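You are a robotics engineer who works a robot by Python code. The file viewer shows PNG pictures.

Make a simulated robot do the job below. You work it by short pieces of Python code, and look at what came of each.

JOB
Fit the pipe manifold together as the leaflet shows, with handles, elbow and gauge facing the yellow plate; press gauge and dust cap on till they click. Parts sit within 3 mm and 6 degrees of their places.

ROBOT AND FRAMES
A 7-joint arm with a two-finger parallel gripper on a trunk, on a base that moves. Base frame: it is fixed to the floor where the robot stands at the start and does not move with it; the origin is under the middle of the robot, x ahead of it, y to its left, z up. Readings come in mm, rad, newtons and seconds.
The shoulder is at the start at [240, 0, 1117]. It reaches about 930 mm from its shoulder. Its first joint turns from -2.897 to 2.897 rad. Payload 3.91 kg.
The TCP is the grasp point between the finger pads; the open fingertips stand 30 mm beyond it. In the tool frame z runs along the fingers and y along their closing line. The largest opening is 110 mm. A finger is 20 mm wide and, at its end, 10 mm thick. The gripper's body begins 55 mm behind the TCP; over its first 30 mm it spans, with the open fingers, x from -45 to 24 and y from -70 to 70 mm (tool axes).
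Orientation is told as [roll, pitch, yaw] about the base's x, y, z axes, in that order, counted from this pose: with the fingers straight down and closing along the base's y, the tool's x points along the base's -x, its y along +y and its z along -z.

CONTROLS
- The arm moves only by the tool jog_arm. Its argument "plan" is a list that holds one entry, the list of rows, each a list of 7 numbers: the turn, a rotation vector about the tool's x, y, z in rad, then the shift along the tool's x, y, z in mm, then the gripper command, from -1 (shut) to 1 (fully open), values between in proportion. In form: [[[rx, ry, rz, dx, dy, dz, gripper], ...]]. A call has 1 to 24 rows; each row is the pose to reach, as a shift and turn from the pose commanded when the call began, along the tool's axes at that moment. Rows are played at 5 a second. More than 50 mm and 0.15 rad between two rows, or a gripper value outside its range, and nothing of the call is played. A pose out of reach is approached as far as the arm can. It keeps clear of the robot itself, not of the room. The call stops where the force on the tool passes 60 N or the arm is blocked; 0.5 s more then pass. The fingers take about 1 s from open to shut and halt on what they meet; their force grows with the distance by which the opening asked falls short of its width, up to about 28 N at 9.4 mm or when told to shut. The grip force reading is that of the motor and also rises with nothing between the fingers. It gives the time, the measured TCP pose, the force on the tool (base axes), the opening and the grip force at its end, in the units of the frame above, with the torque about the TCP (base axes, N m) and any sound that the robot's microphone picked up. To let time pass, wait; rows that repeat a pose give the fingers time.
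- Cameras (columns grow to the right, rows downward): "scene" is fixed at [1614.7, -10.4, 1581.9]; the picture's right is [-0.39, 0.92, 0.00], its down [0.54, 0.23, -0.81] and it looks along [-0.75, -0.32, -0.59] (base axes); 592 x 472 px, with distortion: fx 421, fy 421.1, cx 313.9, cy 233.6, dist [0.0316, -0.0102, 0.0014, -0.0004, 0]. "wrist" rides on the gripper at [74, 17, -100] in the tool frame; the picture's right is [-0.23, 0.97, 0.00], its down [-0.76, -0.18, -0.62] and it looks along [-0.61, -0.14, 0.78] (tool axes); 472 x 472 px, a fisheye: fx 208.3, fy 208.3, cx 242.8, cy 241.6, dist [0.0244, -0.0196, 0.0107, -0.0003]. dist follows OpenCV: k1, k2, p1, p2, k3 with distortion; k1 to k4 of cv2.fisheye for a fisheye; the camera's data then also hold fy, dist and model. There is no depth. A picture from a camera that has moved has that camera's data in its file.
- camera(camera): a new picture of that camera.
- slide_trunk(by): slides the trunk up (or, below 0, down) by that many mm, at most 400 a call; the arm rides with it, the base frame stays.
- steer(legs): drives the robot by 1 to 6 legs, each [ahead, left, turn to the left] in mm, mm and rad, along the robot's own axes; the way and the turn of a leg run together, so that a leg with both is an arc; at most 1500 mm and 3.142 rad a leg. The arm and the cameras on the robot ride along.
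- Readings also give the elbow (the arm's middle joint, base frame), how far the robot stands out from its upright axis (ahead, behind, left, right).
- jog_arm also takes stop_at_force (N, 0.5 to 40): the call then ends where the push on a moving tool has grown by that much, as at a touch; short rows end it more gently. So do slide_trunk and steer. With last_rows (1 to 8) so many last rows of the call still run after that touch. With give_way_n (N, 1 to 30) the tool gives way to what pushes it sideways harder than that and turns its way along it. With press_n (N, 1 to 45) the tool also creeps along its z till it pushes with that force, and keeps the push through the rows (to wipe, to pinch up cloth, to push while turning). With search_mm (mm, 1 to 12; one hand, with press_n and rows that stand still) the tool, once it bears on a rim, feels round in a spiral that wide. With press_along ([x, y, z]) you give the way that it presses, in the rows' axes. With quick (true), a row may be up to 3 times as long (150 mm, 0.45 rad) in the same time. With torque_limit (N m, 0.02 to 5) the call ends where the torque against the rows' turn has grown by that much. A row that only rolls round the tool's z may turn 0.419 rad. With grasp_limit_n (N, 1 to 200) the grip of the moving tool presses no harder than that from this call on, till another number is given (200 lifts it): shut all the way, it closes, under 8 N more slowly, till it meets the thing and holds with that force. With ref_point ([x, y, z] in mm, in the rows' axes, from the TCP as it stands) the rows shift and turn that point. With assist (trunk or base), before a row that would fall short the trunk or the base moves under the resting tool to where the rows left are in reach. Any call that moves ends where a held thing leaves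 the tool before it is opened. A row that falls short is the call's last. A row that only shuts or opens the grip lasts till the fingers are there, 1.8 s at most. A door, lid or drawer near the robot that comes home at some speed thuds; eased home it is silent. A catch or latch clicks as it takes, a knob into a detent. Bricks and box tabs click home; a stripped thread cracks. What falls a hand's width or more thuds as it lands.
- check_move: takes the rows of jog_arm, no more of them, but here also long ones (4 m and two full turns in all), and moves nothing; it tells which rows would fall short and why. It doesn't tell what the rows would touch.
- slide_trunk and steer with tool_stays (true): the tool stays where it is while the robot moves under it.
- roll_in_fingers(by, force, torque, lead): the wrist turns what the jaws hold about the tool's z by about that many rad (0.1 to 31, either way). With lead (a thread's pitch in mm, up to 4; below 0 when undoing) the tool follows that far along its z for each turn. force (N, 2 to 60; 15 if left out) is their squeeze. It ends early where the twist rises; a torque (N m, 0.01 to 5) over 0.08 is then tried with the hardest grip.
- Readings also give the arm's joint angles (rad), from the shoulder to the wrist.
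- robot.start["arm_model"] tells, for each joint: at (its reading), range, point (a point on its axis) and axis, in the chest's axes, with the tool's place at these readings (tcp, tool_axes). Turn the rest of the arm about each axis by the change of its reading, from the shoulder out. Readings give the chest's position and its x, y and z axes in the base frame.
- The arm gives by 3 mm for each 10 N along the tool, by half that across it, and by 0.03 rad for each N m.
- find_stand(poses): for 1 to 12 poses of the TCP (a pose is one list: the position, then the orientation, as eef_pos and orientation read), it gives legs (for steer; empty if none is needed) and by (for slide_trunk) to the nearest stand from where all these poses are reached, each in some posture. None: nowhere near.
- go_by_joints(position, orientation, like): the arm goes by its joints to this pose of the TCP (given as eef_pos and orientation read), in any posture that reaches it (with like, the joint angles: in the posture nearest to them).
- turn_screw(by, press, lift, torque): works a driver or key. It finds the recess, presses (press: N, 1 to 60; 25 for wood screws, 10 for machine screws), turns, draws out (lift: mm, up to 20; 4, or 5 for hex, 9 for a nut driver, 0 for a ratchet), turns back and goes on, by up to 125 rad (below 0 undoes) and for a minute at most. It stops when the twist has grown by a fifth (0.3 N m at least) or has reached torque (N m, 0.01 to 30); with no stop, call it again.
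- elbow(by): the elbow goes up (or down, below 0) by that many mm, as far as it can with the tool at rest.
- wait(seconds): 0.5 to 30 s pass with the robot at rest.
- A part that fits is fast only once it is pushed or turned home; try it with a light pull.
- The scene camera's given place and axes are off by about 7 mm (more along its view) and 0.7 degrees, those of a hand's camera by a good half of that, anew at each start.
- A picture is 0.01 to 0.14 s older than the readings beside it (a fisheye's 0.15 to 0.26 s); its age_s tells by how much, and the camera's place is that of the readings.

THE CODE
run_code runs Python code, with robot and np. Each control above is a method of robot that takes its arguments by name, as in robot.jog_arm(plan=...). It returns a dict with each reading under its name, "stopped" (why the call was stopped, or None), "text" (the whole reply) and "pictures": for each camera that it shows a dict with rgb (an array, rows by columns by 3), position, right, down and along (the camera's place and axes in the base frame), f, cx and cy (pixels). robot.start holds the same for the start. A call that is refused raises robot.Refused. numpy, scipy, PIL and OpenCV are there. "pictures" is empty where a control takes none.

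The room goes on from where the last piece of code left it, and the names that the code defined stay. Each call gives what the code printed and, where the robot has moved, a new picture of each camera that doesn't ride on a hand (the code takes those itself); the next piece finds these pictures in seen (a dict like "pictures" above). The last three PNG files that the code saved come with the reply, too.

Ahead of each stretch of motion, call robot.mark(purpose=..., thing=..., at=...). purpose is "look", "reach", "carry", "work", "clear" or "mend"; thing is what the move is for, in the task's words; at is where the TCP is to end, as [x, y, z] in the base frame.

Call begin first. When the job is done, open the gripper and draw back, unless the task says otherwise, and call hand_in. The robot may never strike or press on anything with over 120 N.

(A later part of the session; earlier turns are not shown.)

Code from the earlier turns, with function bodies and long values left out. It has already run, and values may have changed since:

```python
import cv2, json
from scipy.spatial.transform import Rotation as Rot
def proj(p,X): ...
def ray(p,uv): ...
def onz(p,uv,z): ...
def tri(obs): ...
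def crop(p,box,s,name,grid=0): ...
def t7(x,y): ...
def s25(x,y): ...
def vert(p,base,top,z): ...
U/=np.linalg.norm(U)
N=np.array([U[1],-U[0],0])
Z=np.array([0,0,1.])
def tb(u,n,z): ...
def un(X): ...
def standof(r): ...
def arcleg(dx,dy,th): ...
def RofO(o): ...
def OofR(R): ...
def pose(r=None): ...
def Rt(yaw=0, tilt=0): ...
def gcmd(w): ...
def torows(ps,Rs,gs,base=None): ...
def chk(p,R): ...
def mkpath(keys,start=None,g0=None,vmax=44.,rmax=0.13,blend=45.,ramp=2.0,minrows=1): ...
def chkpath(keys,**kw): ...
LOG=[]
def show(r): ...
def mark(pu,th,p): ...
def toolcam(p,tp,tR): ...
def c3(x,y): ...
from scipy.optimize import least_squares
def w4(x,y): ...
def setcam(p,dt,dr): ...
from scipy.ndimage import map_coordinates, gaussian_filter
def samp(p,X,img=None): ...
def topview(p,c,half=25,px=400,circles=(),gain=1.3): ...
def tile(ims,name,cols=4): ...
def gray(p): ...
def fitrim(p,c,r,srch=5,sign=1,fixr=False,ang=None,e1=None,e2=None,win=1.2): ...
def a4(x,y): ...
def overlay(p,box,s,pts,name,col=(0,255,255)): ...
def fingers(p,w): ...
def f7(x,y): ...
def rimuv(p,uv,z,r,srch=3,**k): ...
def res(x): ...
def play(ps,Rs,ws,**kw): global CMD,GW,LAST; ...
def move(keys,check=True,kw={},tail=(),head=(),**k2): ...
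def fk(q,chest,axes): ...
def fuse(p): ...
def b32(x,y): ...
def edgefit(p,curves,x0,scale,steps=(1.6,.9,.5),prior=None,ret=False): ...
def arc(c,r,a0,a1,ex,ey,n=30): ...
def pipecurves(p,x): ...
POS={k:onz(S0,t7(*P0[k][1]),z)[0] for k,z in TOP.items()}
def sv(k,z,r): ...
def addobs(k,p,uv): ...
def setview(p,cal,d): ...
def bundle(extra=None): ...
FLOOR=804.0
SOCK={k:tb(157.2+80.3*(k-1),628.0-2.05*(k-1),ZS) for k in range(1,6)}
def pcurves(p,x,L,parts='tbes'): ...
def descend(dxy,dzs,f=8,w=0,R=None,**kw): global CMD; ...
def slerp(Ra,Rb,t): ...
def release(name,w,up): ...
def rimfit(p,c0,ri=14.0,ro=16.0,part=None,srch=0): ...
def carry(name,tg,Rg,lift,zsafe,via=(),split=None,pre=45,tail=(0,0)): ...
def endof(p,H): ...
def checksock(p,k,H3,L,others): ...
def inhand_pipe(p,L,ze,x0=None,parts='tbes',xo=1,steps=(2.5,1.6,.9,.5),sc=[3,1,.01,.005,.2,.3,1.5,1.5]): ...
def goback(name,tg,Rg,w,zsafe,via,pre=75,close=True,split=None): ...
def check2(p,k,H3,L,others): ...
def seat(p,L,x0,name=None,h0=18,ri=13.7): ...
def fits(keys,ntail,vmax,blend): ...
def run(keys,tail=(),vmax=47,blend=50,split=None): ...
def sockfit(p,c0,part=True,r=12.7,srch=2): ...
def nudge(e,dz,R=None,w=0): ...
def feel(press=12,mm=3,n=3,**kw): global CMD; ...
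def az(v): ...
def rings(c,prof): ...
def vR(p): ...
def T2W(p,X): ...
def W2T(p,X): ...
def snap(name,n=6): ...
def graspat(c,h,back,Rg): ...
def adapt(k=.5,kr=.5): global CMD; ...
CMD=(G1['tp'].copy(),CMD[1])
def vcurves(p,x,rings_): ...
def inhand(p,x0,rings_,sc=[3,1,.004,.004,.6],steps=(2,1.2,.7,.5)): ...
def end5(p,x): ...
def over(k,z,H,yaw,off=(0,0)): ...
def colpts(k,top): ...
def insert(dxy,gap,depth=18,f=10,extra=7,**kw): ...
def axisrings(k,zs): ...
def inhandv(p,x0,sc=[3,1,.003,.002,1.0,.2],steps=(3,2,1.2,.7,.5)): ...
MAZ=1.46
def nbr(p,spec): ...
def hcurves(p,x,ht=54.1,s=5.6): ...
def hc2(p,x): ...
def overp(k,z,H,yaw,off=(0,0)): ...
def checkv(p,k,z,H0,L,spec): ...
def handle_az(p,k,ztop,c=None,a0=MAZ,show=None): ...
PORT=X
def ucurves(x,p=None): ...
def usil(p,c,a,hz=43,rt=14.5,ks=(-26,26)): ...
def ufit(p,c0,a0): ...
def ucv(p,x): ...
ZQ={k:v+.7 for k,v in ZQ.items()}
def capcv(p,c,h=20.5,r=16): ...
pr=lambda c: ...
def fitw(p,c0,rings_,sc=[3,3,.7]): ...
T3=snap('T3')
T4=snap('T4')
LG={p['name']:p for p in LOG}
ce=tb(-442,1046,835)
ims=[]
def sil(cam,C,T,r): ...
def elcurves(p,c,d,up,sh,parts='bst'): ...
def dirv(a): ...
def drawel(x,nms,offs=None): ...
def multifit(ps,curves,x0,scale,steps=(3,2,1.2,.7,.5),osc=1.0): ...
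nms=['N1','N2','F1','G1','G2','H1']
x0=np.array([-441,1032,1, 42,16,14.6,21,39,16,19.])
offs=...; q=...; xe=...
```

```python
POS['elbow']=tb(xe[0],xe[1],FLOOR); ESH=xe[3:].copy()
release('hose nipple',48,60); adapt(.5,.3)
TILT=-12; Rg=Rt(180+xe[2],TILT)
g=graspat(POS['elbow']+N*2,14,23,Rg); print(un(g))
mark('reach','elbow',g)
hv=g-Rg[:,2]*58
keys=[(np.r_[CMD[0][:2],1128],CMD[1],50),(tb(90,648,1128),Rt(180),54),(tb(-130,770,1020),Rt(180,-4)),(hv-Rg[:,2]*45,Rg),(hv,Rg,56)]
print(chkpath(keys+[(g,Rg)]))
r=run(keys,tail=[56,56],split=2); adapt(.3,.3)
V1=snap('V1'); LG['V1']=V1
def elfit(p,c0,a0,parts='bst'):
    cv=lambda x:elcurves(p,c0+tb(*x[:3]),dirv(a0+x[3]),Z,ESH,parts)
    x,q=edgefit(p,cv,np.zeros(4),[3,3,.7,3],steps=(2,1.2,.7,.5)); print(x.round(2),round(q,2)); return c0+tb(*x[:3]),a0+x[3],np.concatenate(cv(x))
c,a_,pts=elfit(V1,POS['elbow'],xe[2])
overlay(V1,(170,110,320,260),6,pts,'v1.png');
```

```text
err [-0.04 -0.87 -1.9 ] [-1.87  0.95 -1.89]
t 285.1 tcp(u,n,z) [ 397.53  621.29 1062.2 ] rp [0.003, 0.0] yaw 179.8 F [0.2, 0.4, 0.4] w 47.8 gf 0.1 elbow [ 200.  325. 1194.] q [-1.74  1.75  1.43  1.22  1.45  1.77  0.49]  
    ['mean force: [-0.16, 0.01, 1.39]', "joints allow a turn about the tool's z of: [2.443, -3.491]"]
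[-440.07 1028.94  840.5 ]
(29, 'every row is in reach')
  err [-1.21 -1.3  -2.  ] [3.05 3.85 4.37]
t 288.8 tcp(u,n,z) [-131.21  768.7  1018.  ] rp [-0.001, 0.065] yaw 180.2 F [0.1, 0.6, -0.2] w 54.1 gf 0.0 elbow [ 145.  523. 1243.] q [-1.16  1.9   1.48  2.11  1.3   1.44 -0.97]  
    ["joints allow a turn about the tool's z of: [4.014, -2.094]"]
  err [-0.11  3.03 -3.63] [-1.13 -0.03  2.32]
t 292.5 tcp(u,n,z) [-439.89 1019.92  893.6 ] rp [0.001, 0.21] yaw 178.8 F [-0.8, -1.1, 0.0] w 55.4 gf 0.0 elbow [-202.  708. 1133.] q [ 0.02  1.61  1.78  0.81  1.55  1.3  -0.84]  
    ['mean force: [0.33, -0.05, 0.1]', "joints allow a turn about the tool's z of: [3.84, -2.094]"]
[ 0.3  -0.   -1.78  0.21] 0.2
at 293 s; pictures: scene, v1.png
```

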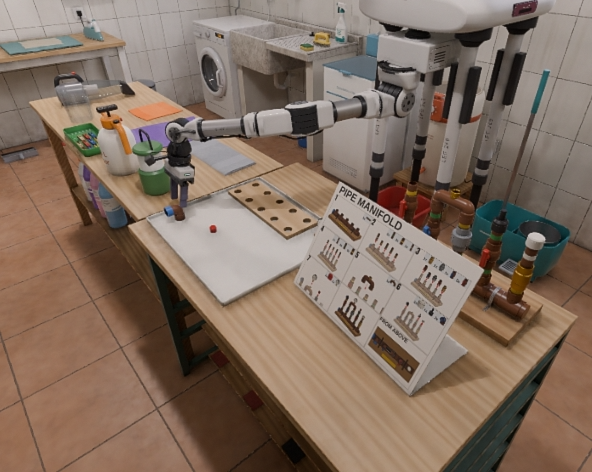

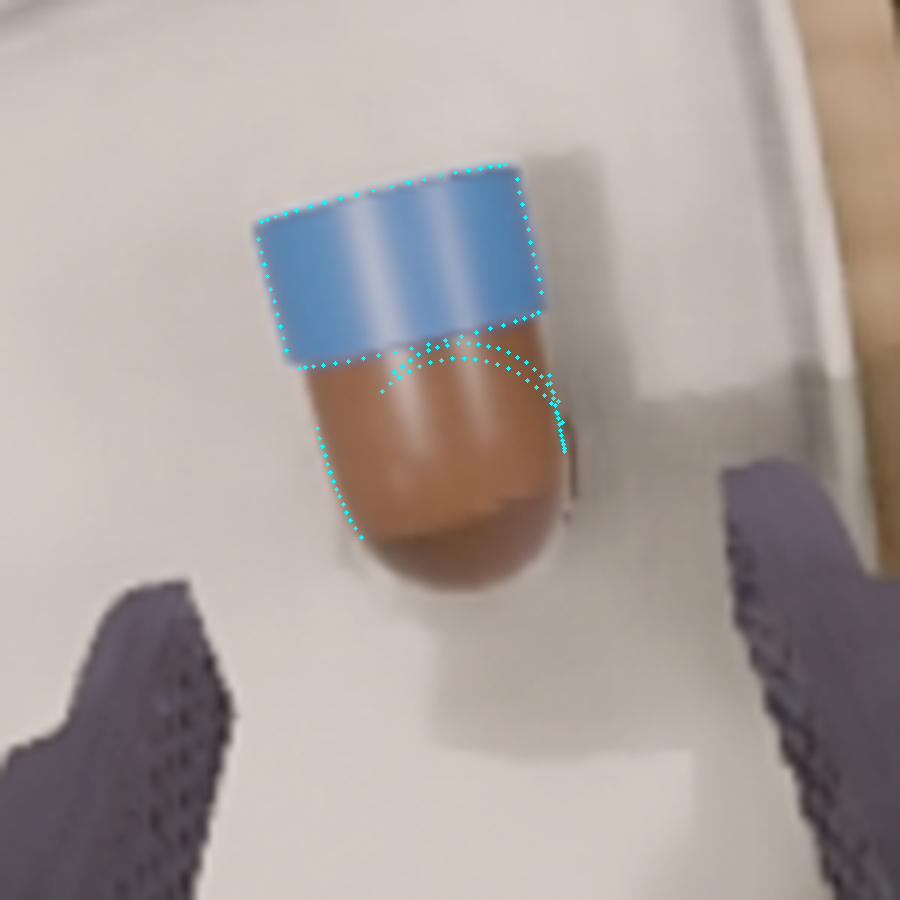

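```python
g=graspat(c+N*1.5,16,23,Rg)
mark('reach','elbow',g)
r=move([(g,Rg,46)],vmax=20,tail=[46,0]); adapt(.3,.3)
V2=snap('V2'); LG['V2']=V2
c2_,a2_,pts=elfit(V2,c,a_,'bt')
overlay(V2,(170,90,320,240),6,pts,'v2.png');
print(W2T(V2,c2_), az(vR(V2)[:,0]))
```

```text
err [-0.89 -0.29 -2.  ] [-0.66  0.85  4.32]
t 294.7 tcp(u,n,z) [-440.66 1028.15  840.5 ] rp [0.001, 0.209] yaw 178.9 F [-0.4, -0.4, -0.1] w 32.1 gf 28.0 elbow [-220.  701. 1098.] q [ 0.08  1.52  1.8   0.68  1.57  1.24 -0.78]  
    ['mean force: [-0.11, -0.09, 0.08]', "joints allow a turn about the tool's z of: [3.665, -2.094]"]
[-0.76  0.34  3.63  0.06] 0.23
[ 4.53  0.14 34.8 ] -1.0956062825657928
at 295 s; pictures: scene, v2.png
```

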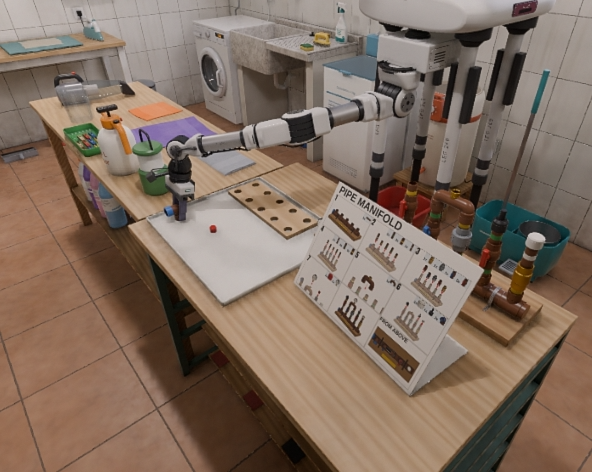

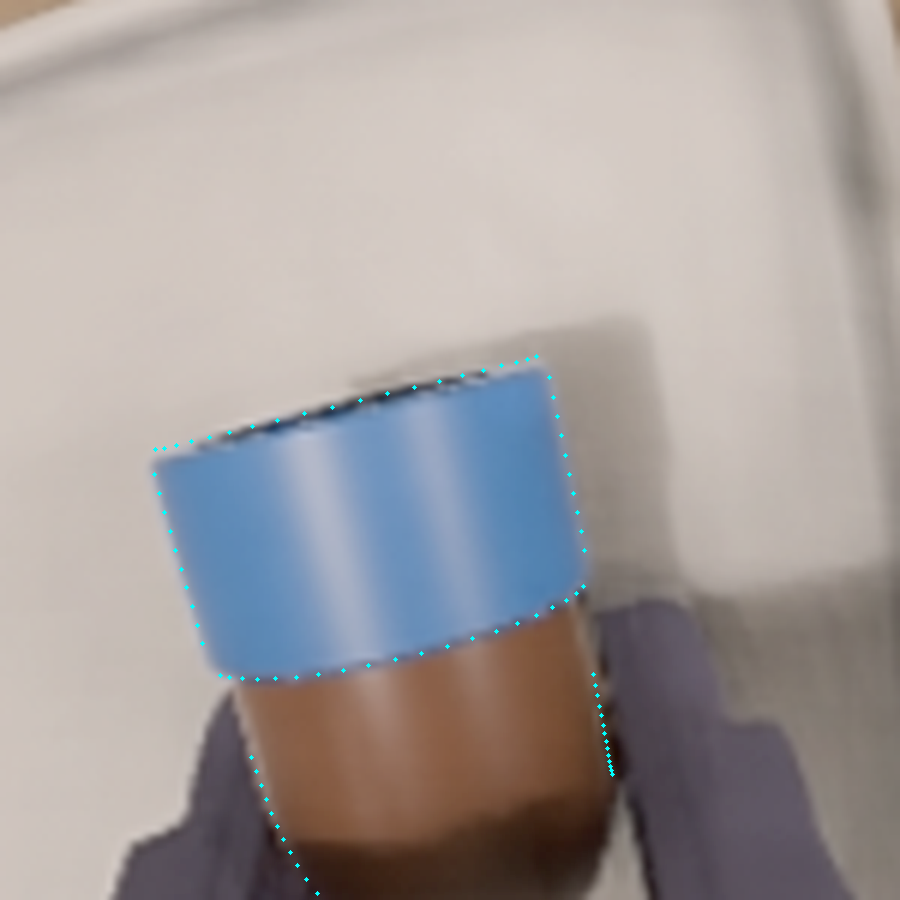

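```python
H=np.array([4.1,0,0,0,36.8]); YW=180+MAZ; Rp=Rt(YW,TILT)
hv=over(1,ZQ[1]+16,H,YW,(-.5,-.3))
mark('carry','elbow',over(1,ZQ[1]-17,H,YW,(-.5,-.3)))
keys=[(CMD[0]+Z*90-N*10,CMD[1]),(tb(-170,760,1050),Rp),(tb(60,640,1122),Rp),(np.r_[hv[:2],1124]-U*5,Rp),(hv,Rp)]
r=run(keys,tail=[0,0],split=2)
adapt(.3,.3)
V3=snap('V3'); LG['V3']=V3
e=end5(V3,H); print('end',un(e),un(e-SOCK[1]))
c3_,a3_,pts=elfit(V3,e,az(vR(V3)[:,0]),'bt'); print(W2T(V3,c3_),a3_)
a=overlay(V3,(170,110,320,280),6,np.concatenate([pts,axisrings(1,[(ZQ[1],12.5),(ZQ[1]-20,12.5)])]),None)
b=overlay(V3,(60,40,420,380),3,[],None)
tile([a,b[:,:980]],'v3.png')
```

```text
err [-0.07 -2.32  0.4 ] [-1.6   3.46 -2.8 ]
t 299.5 tcp(u,n,z) [ 156.53  621.28 1097.  ] rp [0.003, 0.207] yaw 181.3 F [0.1, 0.0, -0.5] w 32.4 gf 27.7 elbow [ 189.  240. 1171.] q [-1.98  1.66  1.14  2.1   1.31  1.69 -0.22]  
    ['mean force: [0.0, 0.24, -1.17]', "joints allow a turn about the tool's z of: [3.142, -1.571]"]
end [ 155.46  625.24 1059.91] [ -1.74  -2.76 169.11]
[-0.23  0.78  1.67  4.68] 0.28
[ 4.87  0.26 35.13] 6.041189250437908
at 300 s; pictures: scene, v3.png
```

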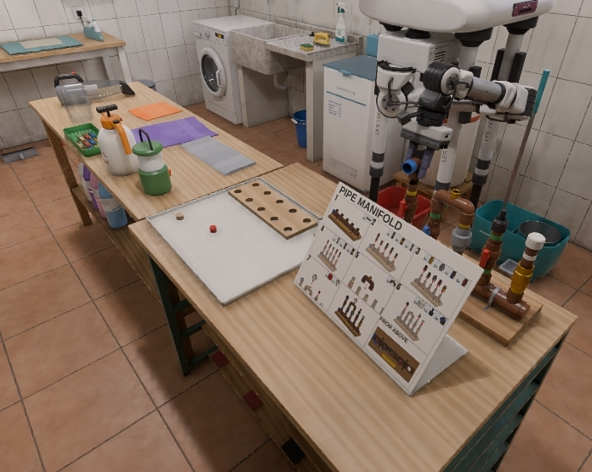

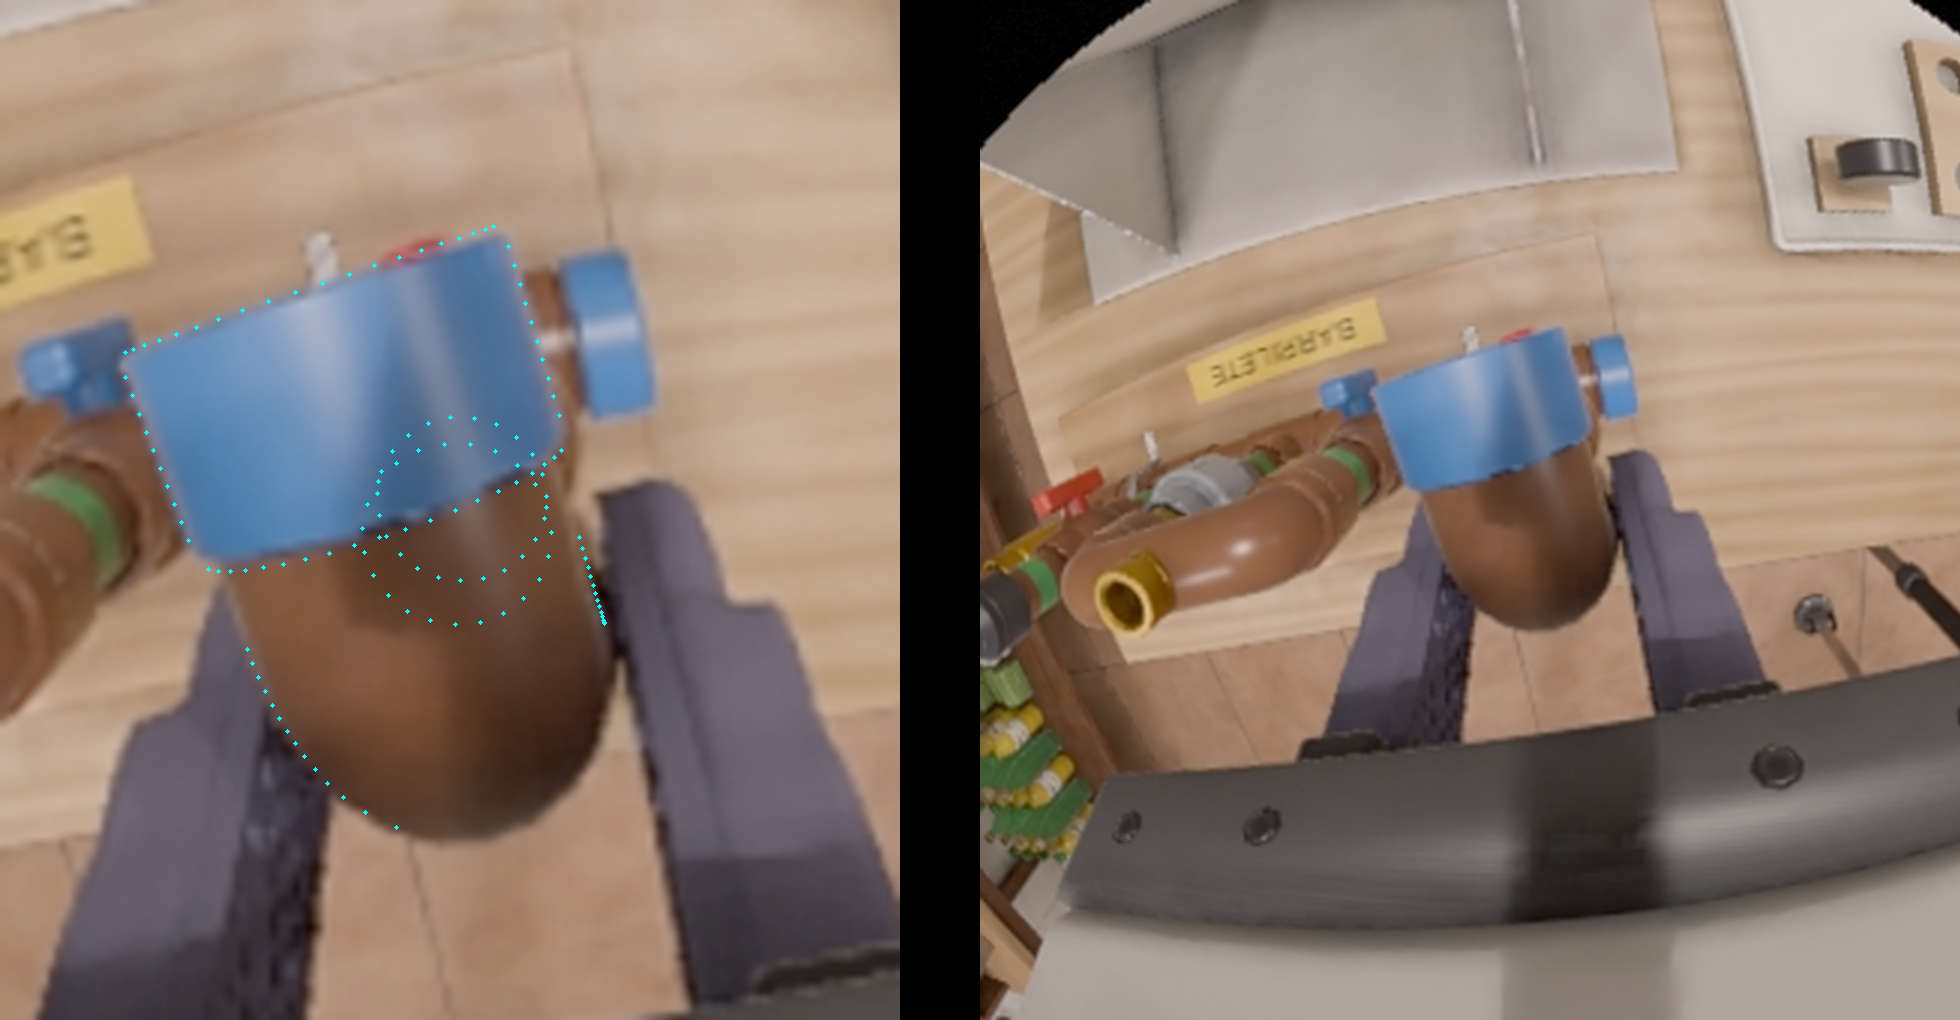

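```python
def elcv2(p,c,d,up,sh):
    hz,Rb,rt,d1,d2,rb,hs=sh; cam=p['position']; t=np.cross(up,d); out=[]
    s=np.linspace(d1+2,d2-2,12)[:,None]; out+=sil(cam,c+up*hz+d*s,np.tile(d,(12,1)),rb)
    v=cam-(c+up*hz); a0=np.degrees(np.arctan2(v@t,v@up))
    out+=[arc(c+up*hz+d*dd,rb,a0-60,a0+60,up,t,24) for dd in (d1,d2)]
    # outline of the bend: envelope of spheres along the centre line
    th=np.linspace(0,np.pi/2,40)[:,None]
    C=np.concatenate([c+up*np.linspace(hs,hz-Rb,8)[:-1,None],c+up*(hz-Rb)+d*Rb+Rb*(-np.cos(th)*d+np.sin(th)*up),c+up*hz+d*np.linspace(Rb,d1,8)[1:,None]])
    w=(c+up*hz-cam); w/=np.linalg.norm(w); e1=-(d-(d@w)*w); e1/=np.linalg.norm(e1); e2=np.cross(w,e1)
    pts=[]
    for a in np.radians(np.linspace(-75,75,26)):
        m=np.cos(a)*e1+np.sin(a)*e2; best=None
        V=C-cam; D=np.linalg.norm(V,axis=1); ang=np.arctan2(V@m,V@w)+np.arcsin(rt/np.hypot(V@m,V@w)); i=ang.argmax()
        nrm=m*np.cos(ang[i])-w*np.sin(ang[i]); pts.append(C[i]+rt*nrm)
    out.append(np.array(pts))
    return out
def elpose(p,c0,a0,sc=[3,3,3,4,4,1]):
    def fr(x):
        d=dirv(a0+x[3]); t=np.cross(Z,d); Rr=Rot.from_rotvec(np.radians(x[4])*t).as_matrix()@Rot.from_rotvec(np.radians(x[5])*d).as_matrix()
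        return c0+tb(*x[:3]),Rr@d,Rr@Z
    cv=lambda x:elcv2(p,*fr(x),ESH)
    x,q=edgefit(p,cv,np.zeros(6),sc,steps=(2.5,1.5,1,.7,.5)); c,d,up=fr(x); print(x.round(2),round(q,2),'in hand',W2T(p,c).round(2),'az',round(a0+x[3],2)); return c,a0+x[3],x[4],np.concatenate(cv(x))
ims=[]
for p,c0,a0 in ((V1,c,a_),(V2,c2_,a2_),(V3,c3_,a3_)):
    o=elpose(p,c0,a0); o2=elpose(p,c0,a0,[3,3,.3,4,4,.3]); ims.append(overlay(p,(180,120,290,270),6,o[3],None))
tile(ims,'a.png')
```

```text
[ 0.5   0.07  0.32 -0.27 -0.11  0.53] 0.13 in hand [12.12 -1.09 90.89] az -1.44
[ 0.24 -0.03  0.15 -0.32 -0.01  0.07] 0.13 in hand [12.02 -0.82 91.06] az -1.49
[ 0.27 -1.25 -0.39  0.03  1.21  0.  ] 0.13 in hand [ 3.28 -0.1  35.18] az -1.09
[ 0.26 -1.21 -0.34  0.02  1.19  0.  ] 0.14 in hand [ 3.31 -0.09 35.14] az -1.09
[-0.75 -2.26 -1.05 -0.88  2.3  -2.21] 0.19 in hand [ 2.6   0.95 36.19] az 5.16
[ 0.41 -2.21 -0.87 -0.59  2.17 -0.17] 0.19 in hand [ 2.67 -0.21 36.01] az 5.45
at 300 s; pictures: a.png
```

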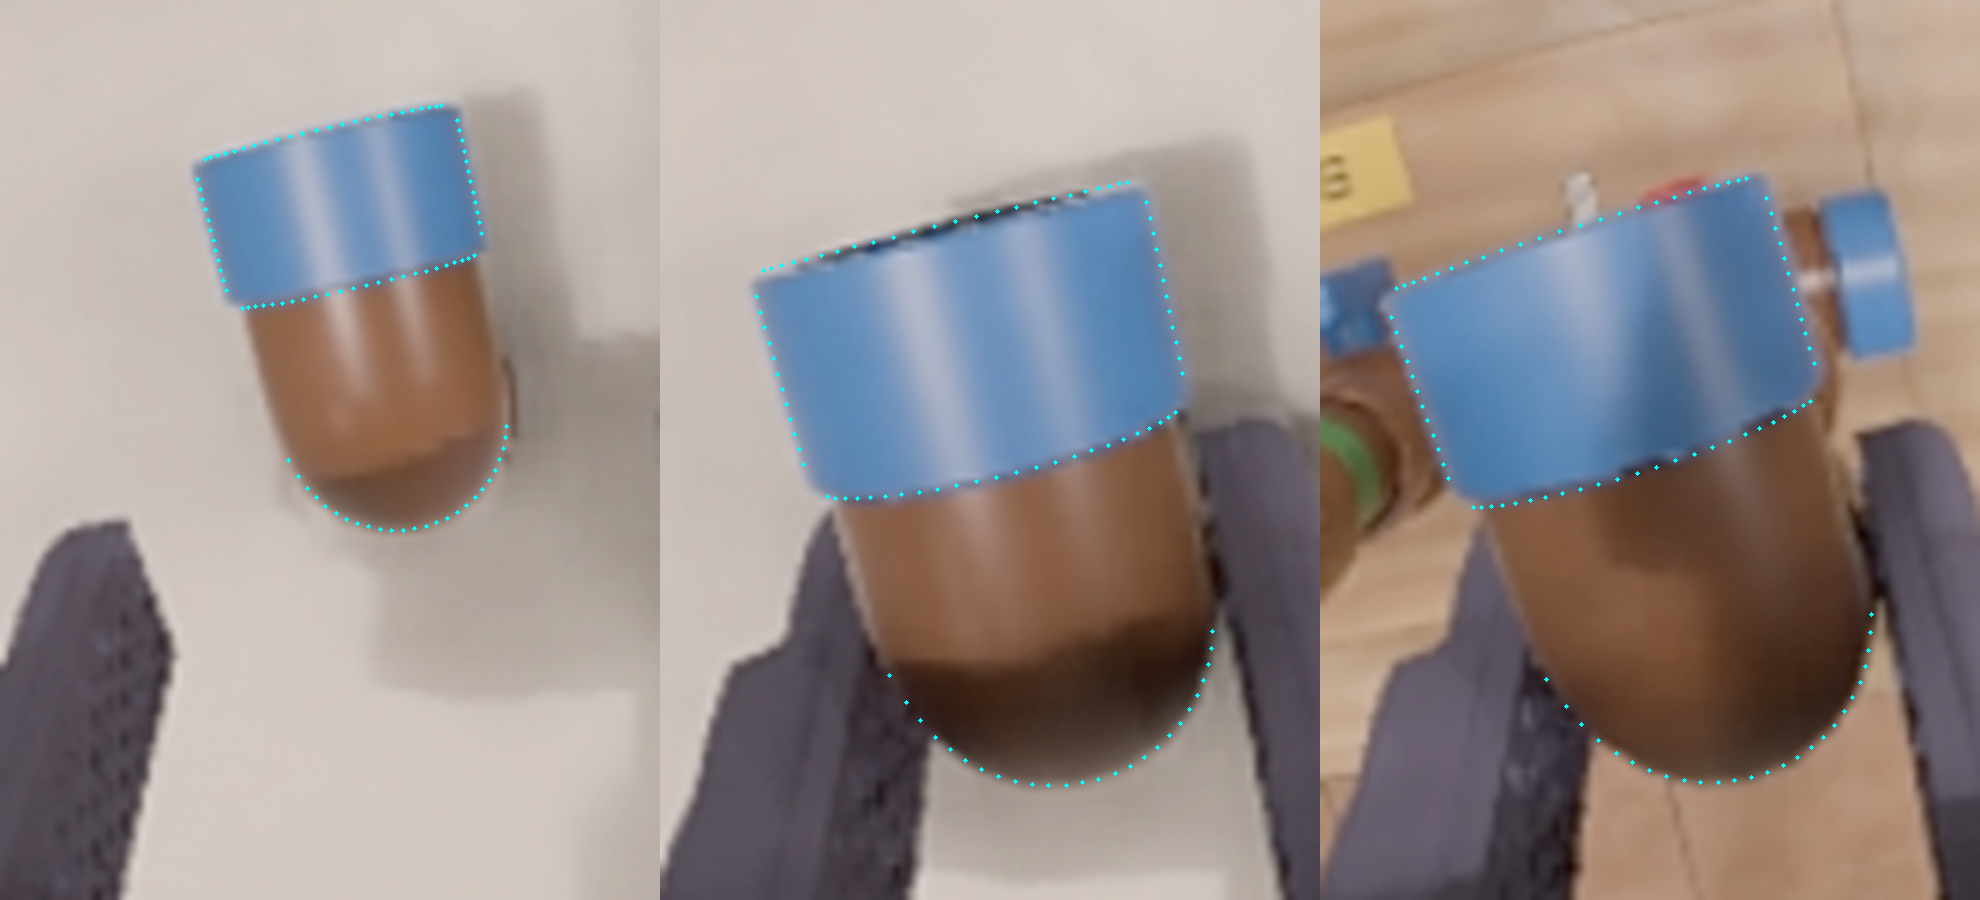

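```python
print(un(PORT) if np.ndim(PORT)==1 else PORT)
def ringfit(p,c0,rings_,sc=[3,3,.3]):
    v=p['position']-c0; a0=np.degrees(np.arctan2(v@U,v@N))
    cv=lambda x:[arc(c0+tb(*x)+Z*h,r,a0+b0,a0+b1,N,U) for h,r,b0,b1 in rings_]
    x,q=edgefit(p,cv,np.zeros(3),sc,steps=(2.5,1.5,1,.7,.5)); print('  ',x.round(2),round(q,2)); return c0+tb(*x),np.concatenate(cv(x))
ims=[]
for p in (V3,T4,T3,LG['R4'],LG['R3']):
    print(p['name'])
    cb_,pts=ringfit(p,np.r_[SOCK[2][:2],953.8],[(29,12.5,-50,50),(41.3,12.5,-50,50)])
    cp,pts2=ringfit(p,tb(277.6,625.5,1074),[(0,11,110,250),(0,7.5,0,360)],[3,3,2])
    if p is V3: overlay(p,(60,130,220,270),7,np.concatenate([pts,pts2]),'a.png')
```

```text
[-382.69  908.11  871.54]
V3
   [-3.72 -3.08 -0.02] 0.34
   [ 25.06  -7.86 -27.53] 0.37
T4
   [-1.95 -1.25  0.04] 0.07
   [-2.21 -1.83 -1.63] 0.4
T3
   [-0.93  1.24  0.02] 0.11
   [-1.92  0.38 -2.83] 0.25
R4
   [-2.85  0.8  -0.01] 0.08
   [0. 0. 0.] 0.0
R3
   [ 1.93 -2.47 -0.01] 0.17
   [ 1.37  1.91 -0.94] 0.27
at 300 s; pictures: a.png
```

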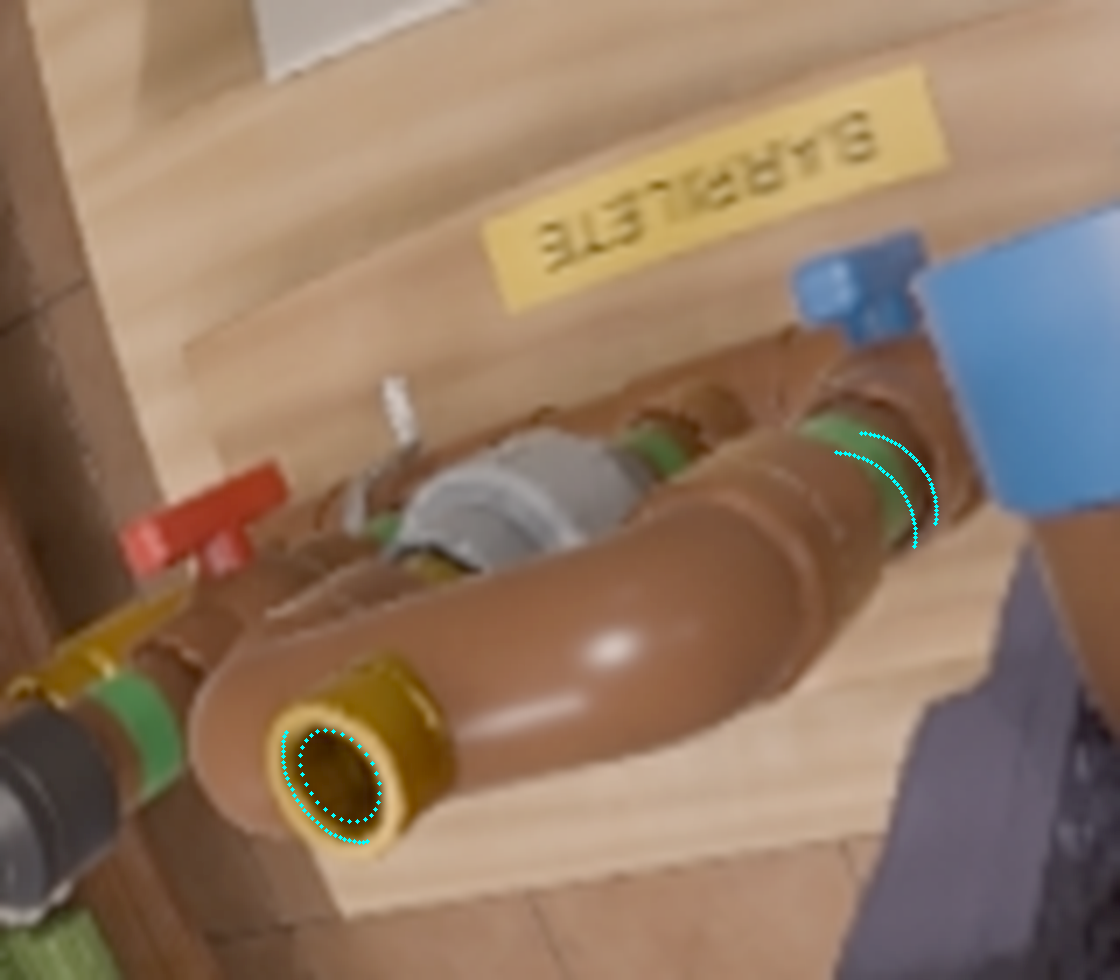

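```python
def ringfit(p,c0,rings_,sc=[3,3,.3],steps=(1.5,1,.7,.5)):
    v=p['position']-c0; a0=np.degrees(np.arctan2(v@U,v@N))
    cv=lambda x:[arc(c0+tb(*x)+Z*h,r,a0+b0,a0+b1,N,U) for h,r,b0,b1 in rings_]
    x,q=edgefit(p,cv,np.zeros(3),sc,steps=steps); print('  ',un(c0+tb(*x)),round(q,2)); return c0+tb(*x),np.concatenate(cv(x))
print(un(SOCK[2]))
cb_,pts=ringfit(V3,np.r_[SOCK[2][:2],953.8]+U*2,[(29,12.5,-55,55),(41.3,12.5,-55,55)],[3,3,.05])
cp,pts2=ringfit(V3,tb(277.6,625.5,1074),[(0,11,110,250),(0,7.7,0,360)],[3,3,.05],steps=(1,.7,.5))
cn,pts3=ringfit(V3,np.r_[SOCK[4][:2],973.8],[(29,12.5,-55,55),(41.3,12.5,-55,55)],[3,3,.05])
overlay(V3,(60,130,220,270),7,np.concatenate([pts,pts2,pts3]),'a.png');
```

```text
[237.5  625.95 890.8 ]
   [237.59 626.31 953.8 ] 0.13
   [ 276.26  625.89 1074.  ] 0.13
   [397.61 623.17 973.8 ] 0.09
at 300 s; pictures: a.png
```

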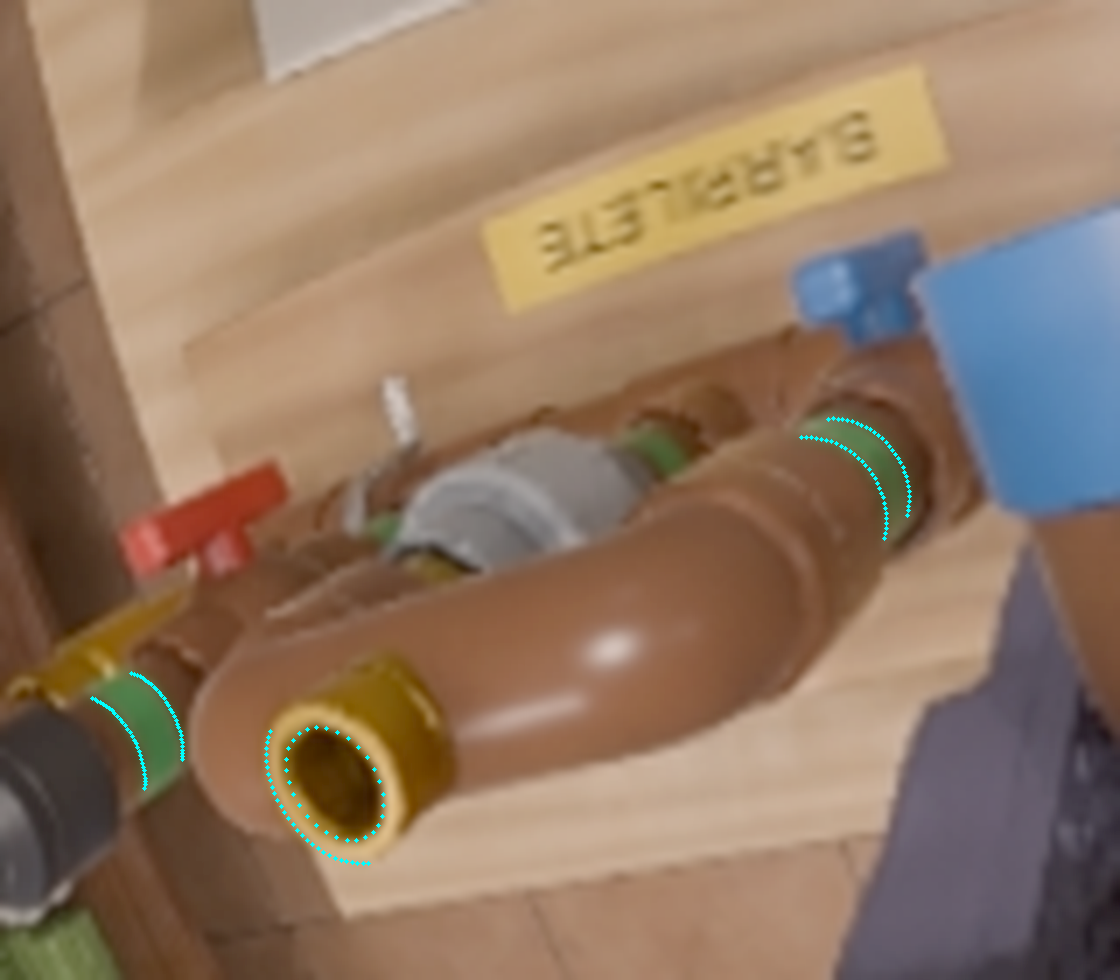

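```python
YW2=180+MAZ-3.9; Rp=Rt(YW2,TILT+0.5)
mark('work','elbow',over(1,ZQ[1]-17,H,YW2,(-.3,0)))
r=insert(tb(1.2,1.7,0),16,depth=17,f=10,extra=9,R=Rp)
print('bottom z',r['eef_pos'][2]-36.8)
V4=snap('V4'); LG['V4']=V4
o=elpose(V4,end5(V4,[3,0,0,0,36]),az(vR(V4)[:,0])+4,[3,3,1,4,4,.5]); print(un(o[0]))
a=overlay(V4,(170,110,320,280),6,o[3],None)
b=overlay(V4,(60,40,420,380),3,[],None)
tile([a,b[:,:980]],'v4.png')
```

```text
t 303.0 tcp(u,n,z) [ 157.75  625.7  1060.8 ] rp [-0.003, 0.204] yaw 177.7 F [-0.1, -1.0, 2.8] w 32.4 gf 28.2 elbow [ 188.  242. 1149.] q [-1.98  1.61  1.21  2.12  1.38  1.66 -0.15] STOP stopped in row 14: the force on the tool changed by as much as was asked; the commanded pose now lies on the row's line, as far along as the tool got
    ["joints allow a turn about the tool's z of: [3.142, -2.793]", "stopped in row 14: the force on the tool changed by as much as was asked; the commanded pose now lies on the row's line, as far along as the tool got"]
bottom z 1024.0
[-0.04 -0.92 -0.57  0.22  2.86 -0.32] 0.17 in hand [ 2.09  0.07 36.58] az 1.95
[ 157.51  627.36 1024.62]
at 303 s; pictures: scene, v4.png
```

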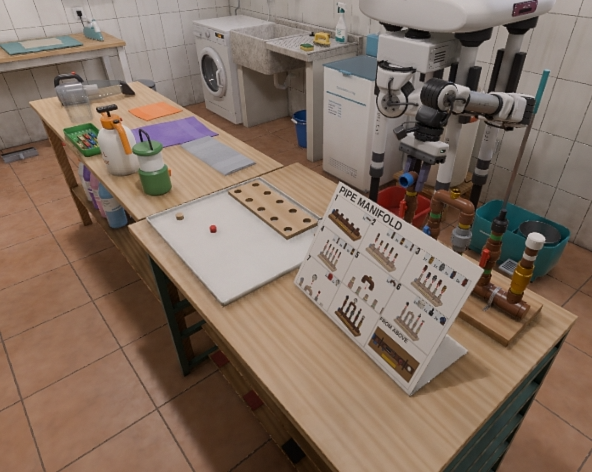

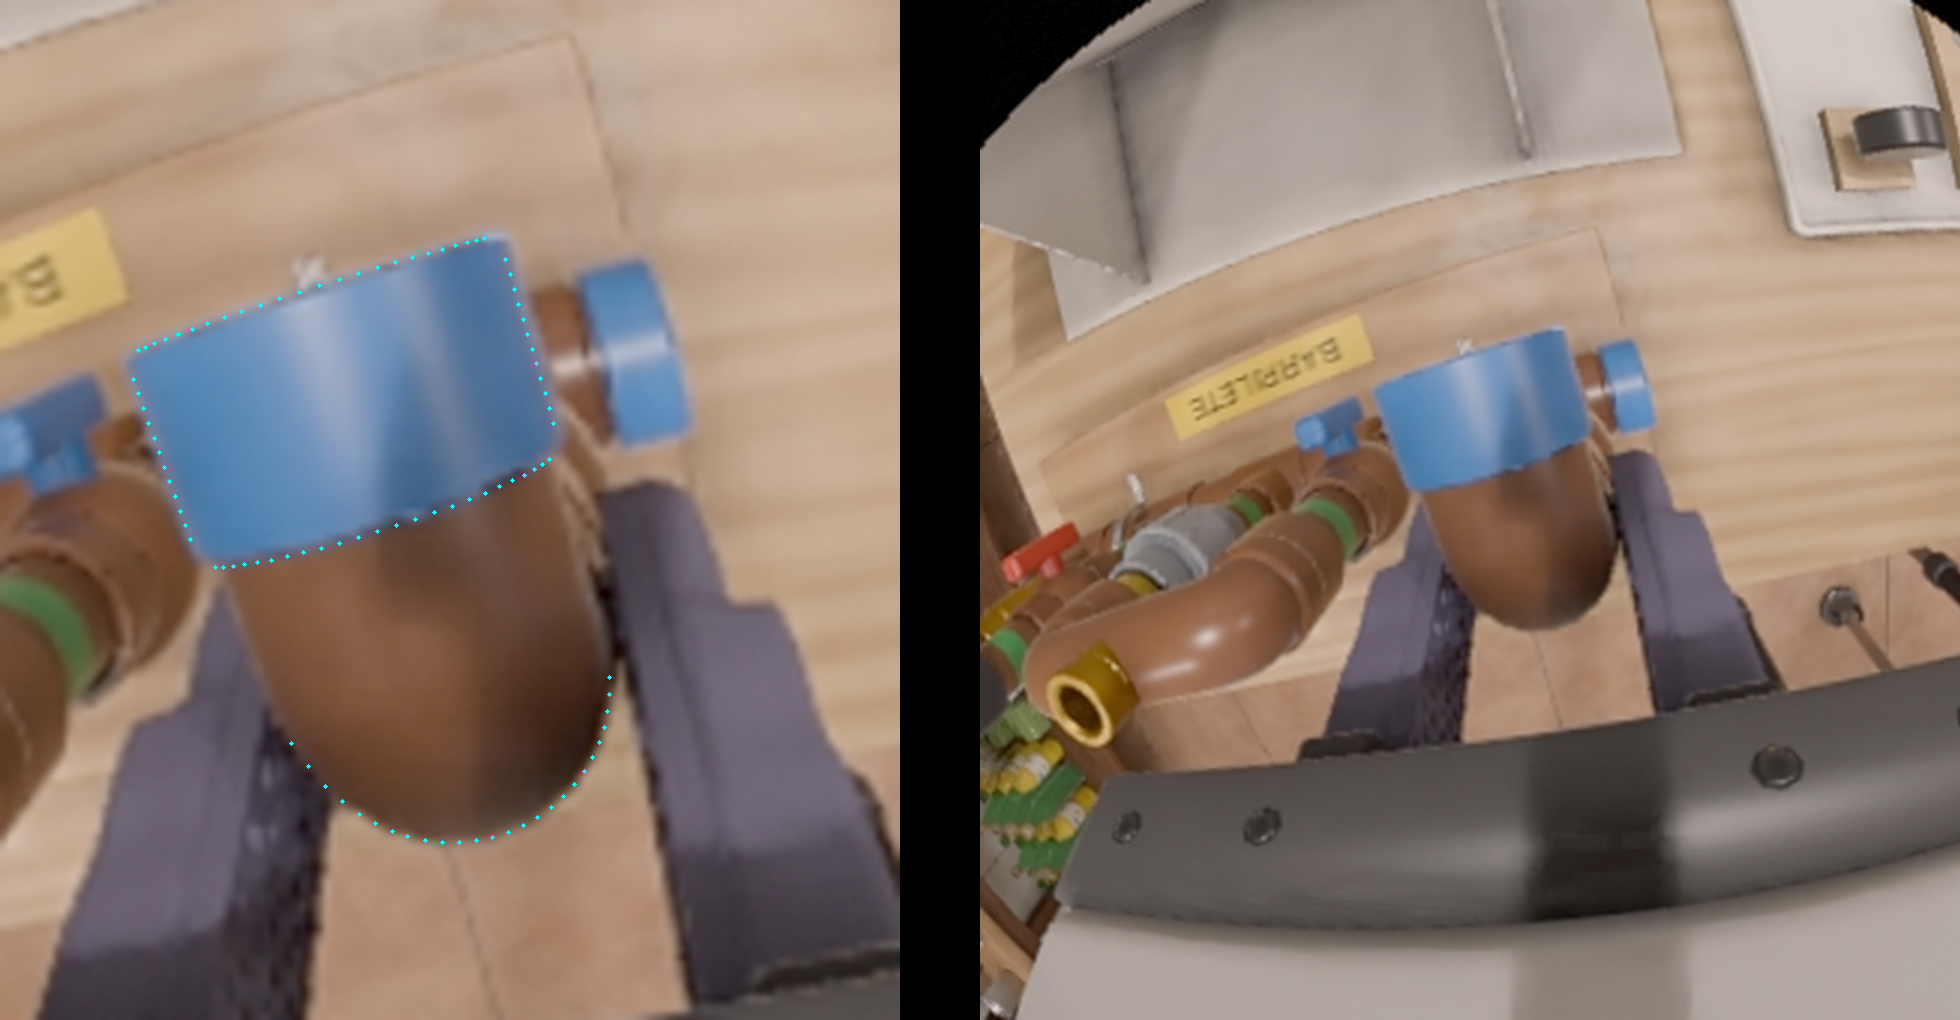

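```python
LG={p['name']:p for p in LOG}
cg=tb(-56,734,845)
ims=[];names=[]
for nm,p in LG.items():
    uv=proj(p,cg)[0]; d=np.linalg.norm(p['position']-cg); hw=int(208*55/d)+4
    if d<400 and np.hypot(uv[0]-242,uv[1]-241)<215 and (cg-p['position'])@p['along']>0:
        box=(int(uv[0])-hw,int(uv[1])-hw,int(uv[0])+hw,int(uv[1])+hw)
        a=overlay(p,box,320/(2*hw),[],None).copy(); cv2.putText(a,nm,(5,20),0,.7,(0,255,255),2); ims.append(a); names.append((nm,un(p['position']).round().tolist(),int(d)))
print(names)
tile(ims,'a.png',6)
```

```text
[('C1', [-249.0, 945.0, 1003.0], 326), ('C2', [-241.0, 949.0, 956.0], 304), ('D1', [-214.0, 748.0, 962.0], 196), ('I1', [-181.0, 981.0, 1023.0], 328), ('I2', [-178.0, 984.0, 981.0], 310), ('K3', [134.0, 632.0, 1174.0], 393), ('K4', [132.0, 630.0, 1139.0], 364), ('M1', [-288.0, 753.0, 967.0], 262), ('O1', [-363.0, 758.0, 964.0], 330), ('P4', [142.0, 663.0, 1161.0], 379), ('R1', [-278.0, 966.0, 995.0], 354), ('R2', [-274.0, 964.0, 951.0], 334), ('T1', [-103.0, 932.0, 1001.0], 256), ('T2', [-105.0, 933.0, 937.0], 224), ('V4', [141.0, 674.0, 1169.0], 383)]
at 303 s; pictures: a.png
```

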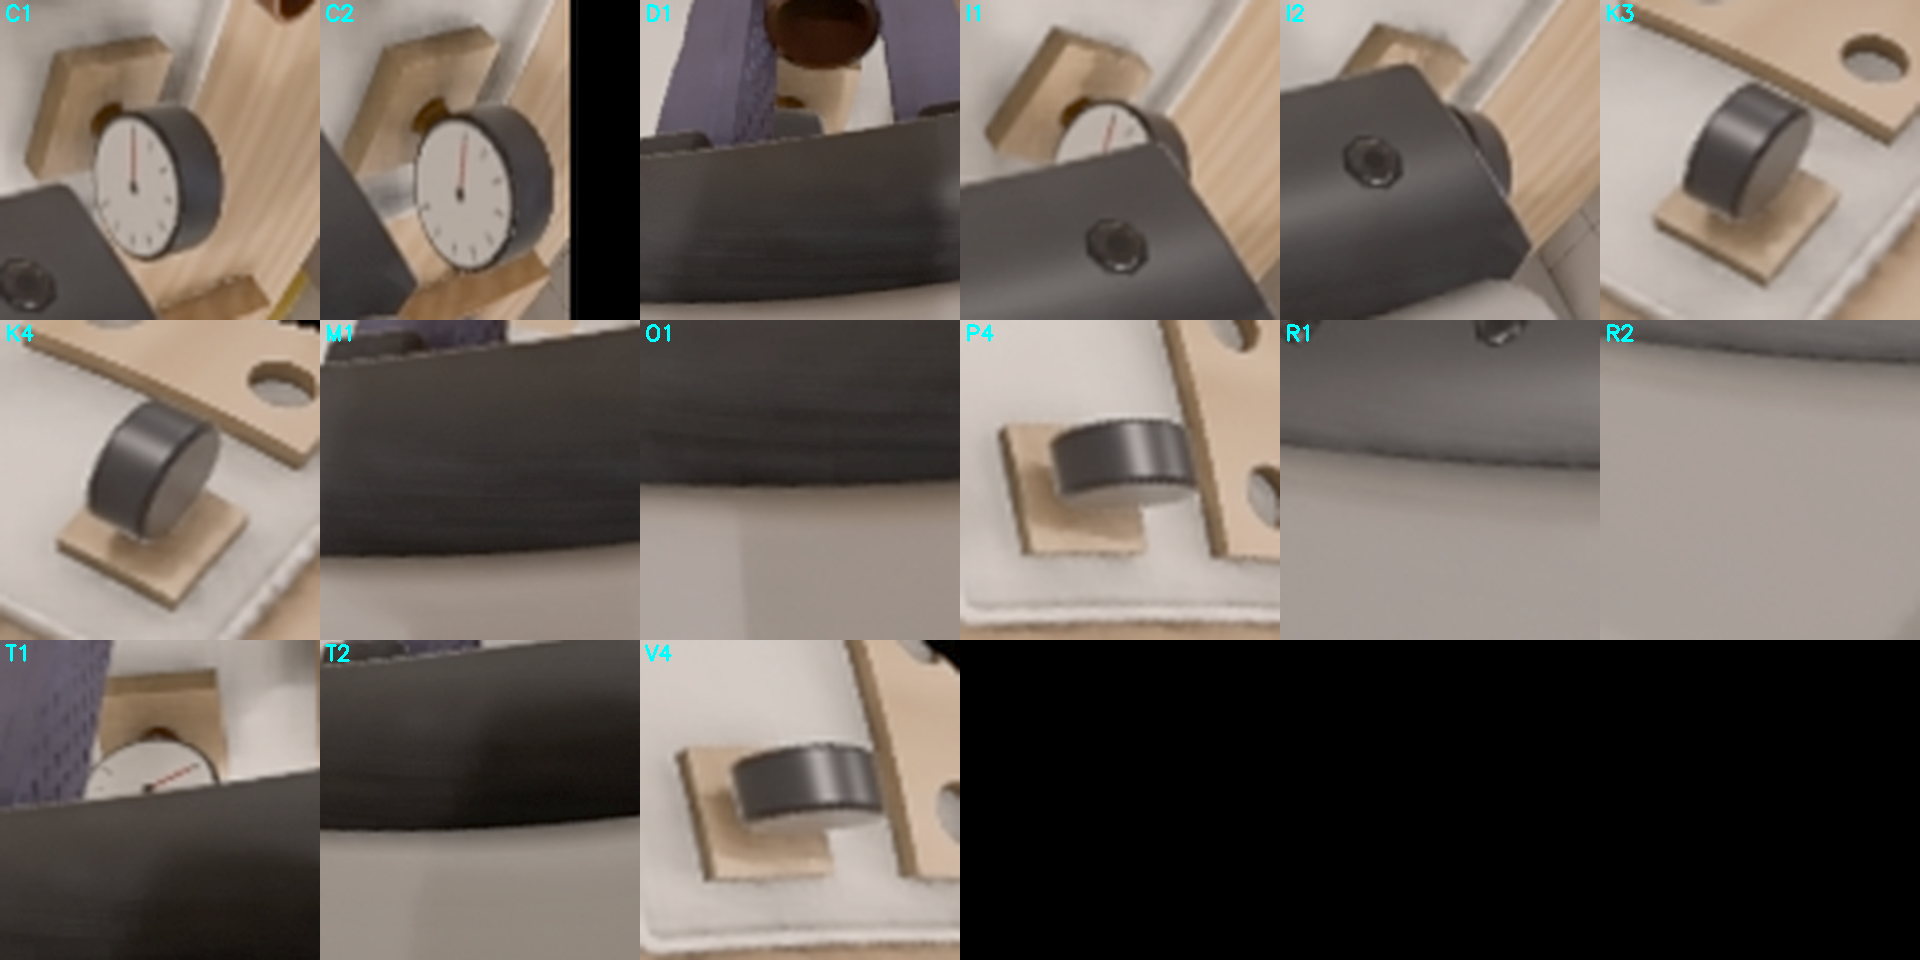

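```python
def gcurves(p,c,d,up,Rg_,T_):
    cam=p['position']; t=np.cross(up,d); v=cam-c; a0=np.degrees(np.arctan2(v@t,v@up)); s=np.sign(v@d)
    out=sil(cam,c+d*np.linspace(-T_/2+2.5,T_/2-2.5,8)[:,None],np.tile(d,(8,1)),Rg_)
    out+=[arc(c-s*d*T_/2,Rg_,a0-70,a0+70,up,t,30)]
    if abs(v@d)>T_/2+10: out+=[arc(c+s*d*T_/2,Rg_,a0+105,a0+255,up,t,30)]
    else: out+=[arc(c+s*d*T_/2,Rg_,a0-70,a0+70,up,t,30)]
    return out
nms=['C1','C2','K3','K4','P4','V4','V3','P3']
def drawg(x,nms,offs=None):
    ims=[]
    for i,nm in enumerate(nms):
        p=LG[nm]; uv=proj(p,cg)[0]; d=np.linalg.norm(p['position']-cg); hw=int(208*55/d)+4
        box=(int(uv[0])-hw,int(uv[1])-hw,int(uv[0])+hw,int(uv[1])+hw)
        ims.append(overlay(p,box,480/(2*hw),np.concatenate(gcurves(p,tb(*x[:3]),dirv(x[3]),Z,x[4],x[5]))+(0 if offs is None else offs[i]),None))
    tile(ims,'a.png',4)
xg,offs,q=multifit([LG[n_] for n_ in nms],lambda x,p:gcurves(p,tb(*x[:3]),dirv(x[3]),Z,x[4],x[5]),np.array([-56,734,858,0,25,22.]),[6,6,6,6,3,4],steps=(4,3,2,1.2,.7,.5),osc=1.5)
print(xg.round(2),offs.round(1),q); drawg(xg,nms,offs)
```

```text
[-55.16 739.83 854.59  -3.1   26.83  13.68] [[ 2.9 -0.3 -1.7]
 [ 0.3  1.8 -1.3]
 [ 0.3  0.1  1. ]
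 [-1.5  0.5 -0.2]
 [ 0.1 -0.6  0.3]
 [-1.1 -0.4  1.1]
 [-0.4 -0.5 -0.4]
 [-0.2 -0.9  1. ]] 0.2703087576328809
at 303 s; pictures: a.png
```

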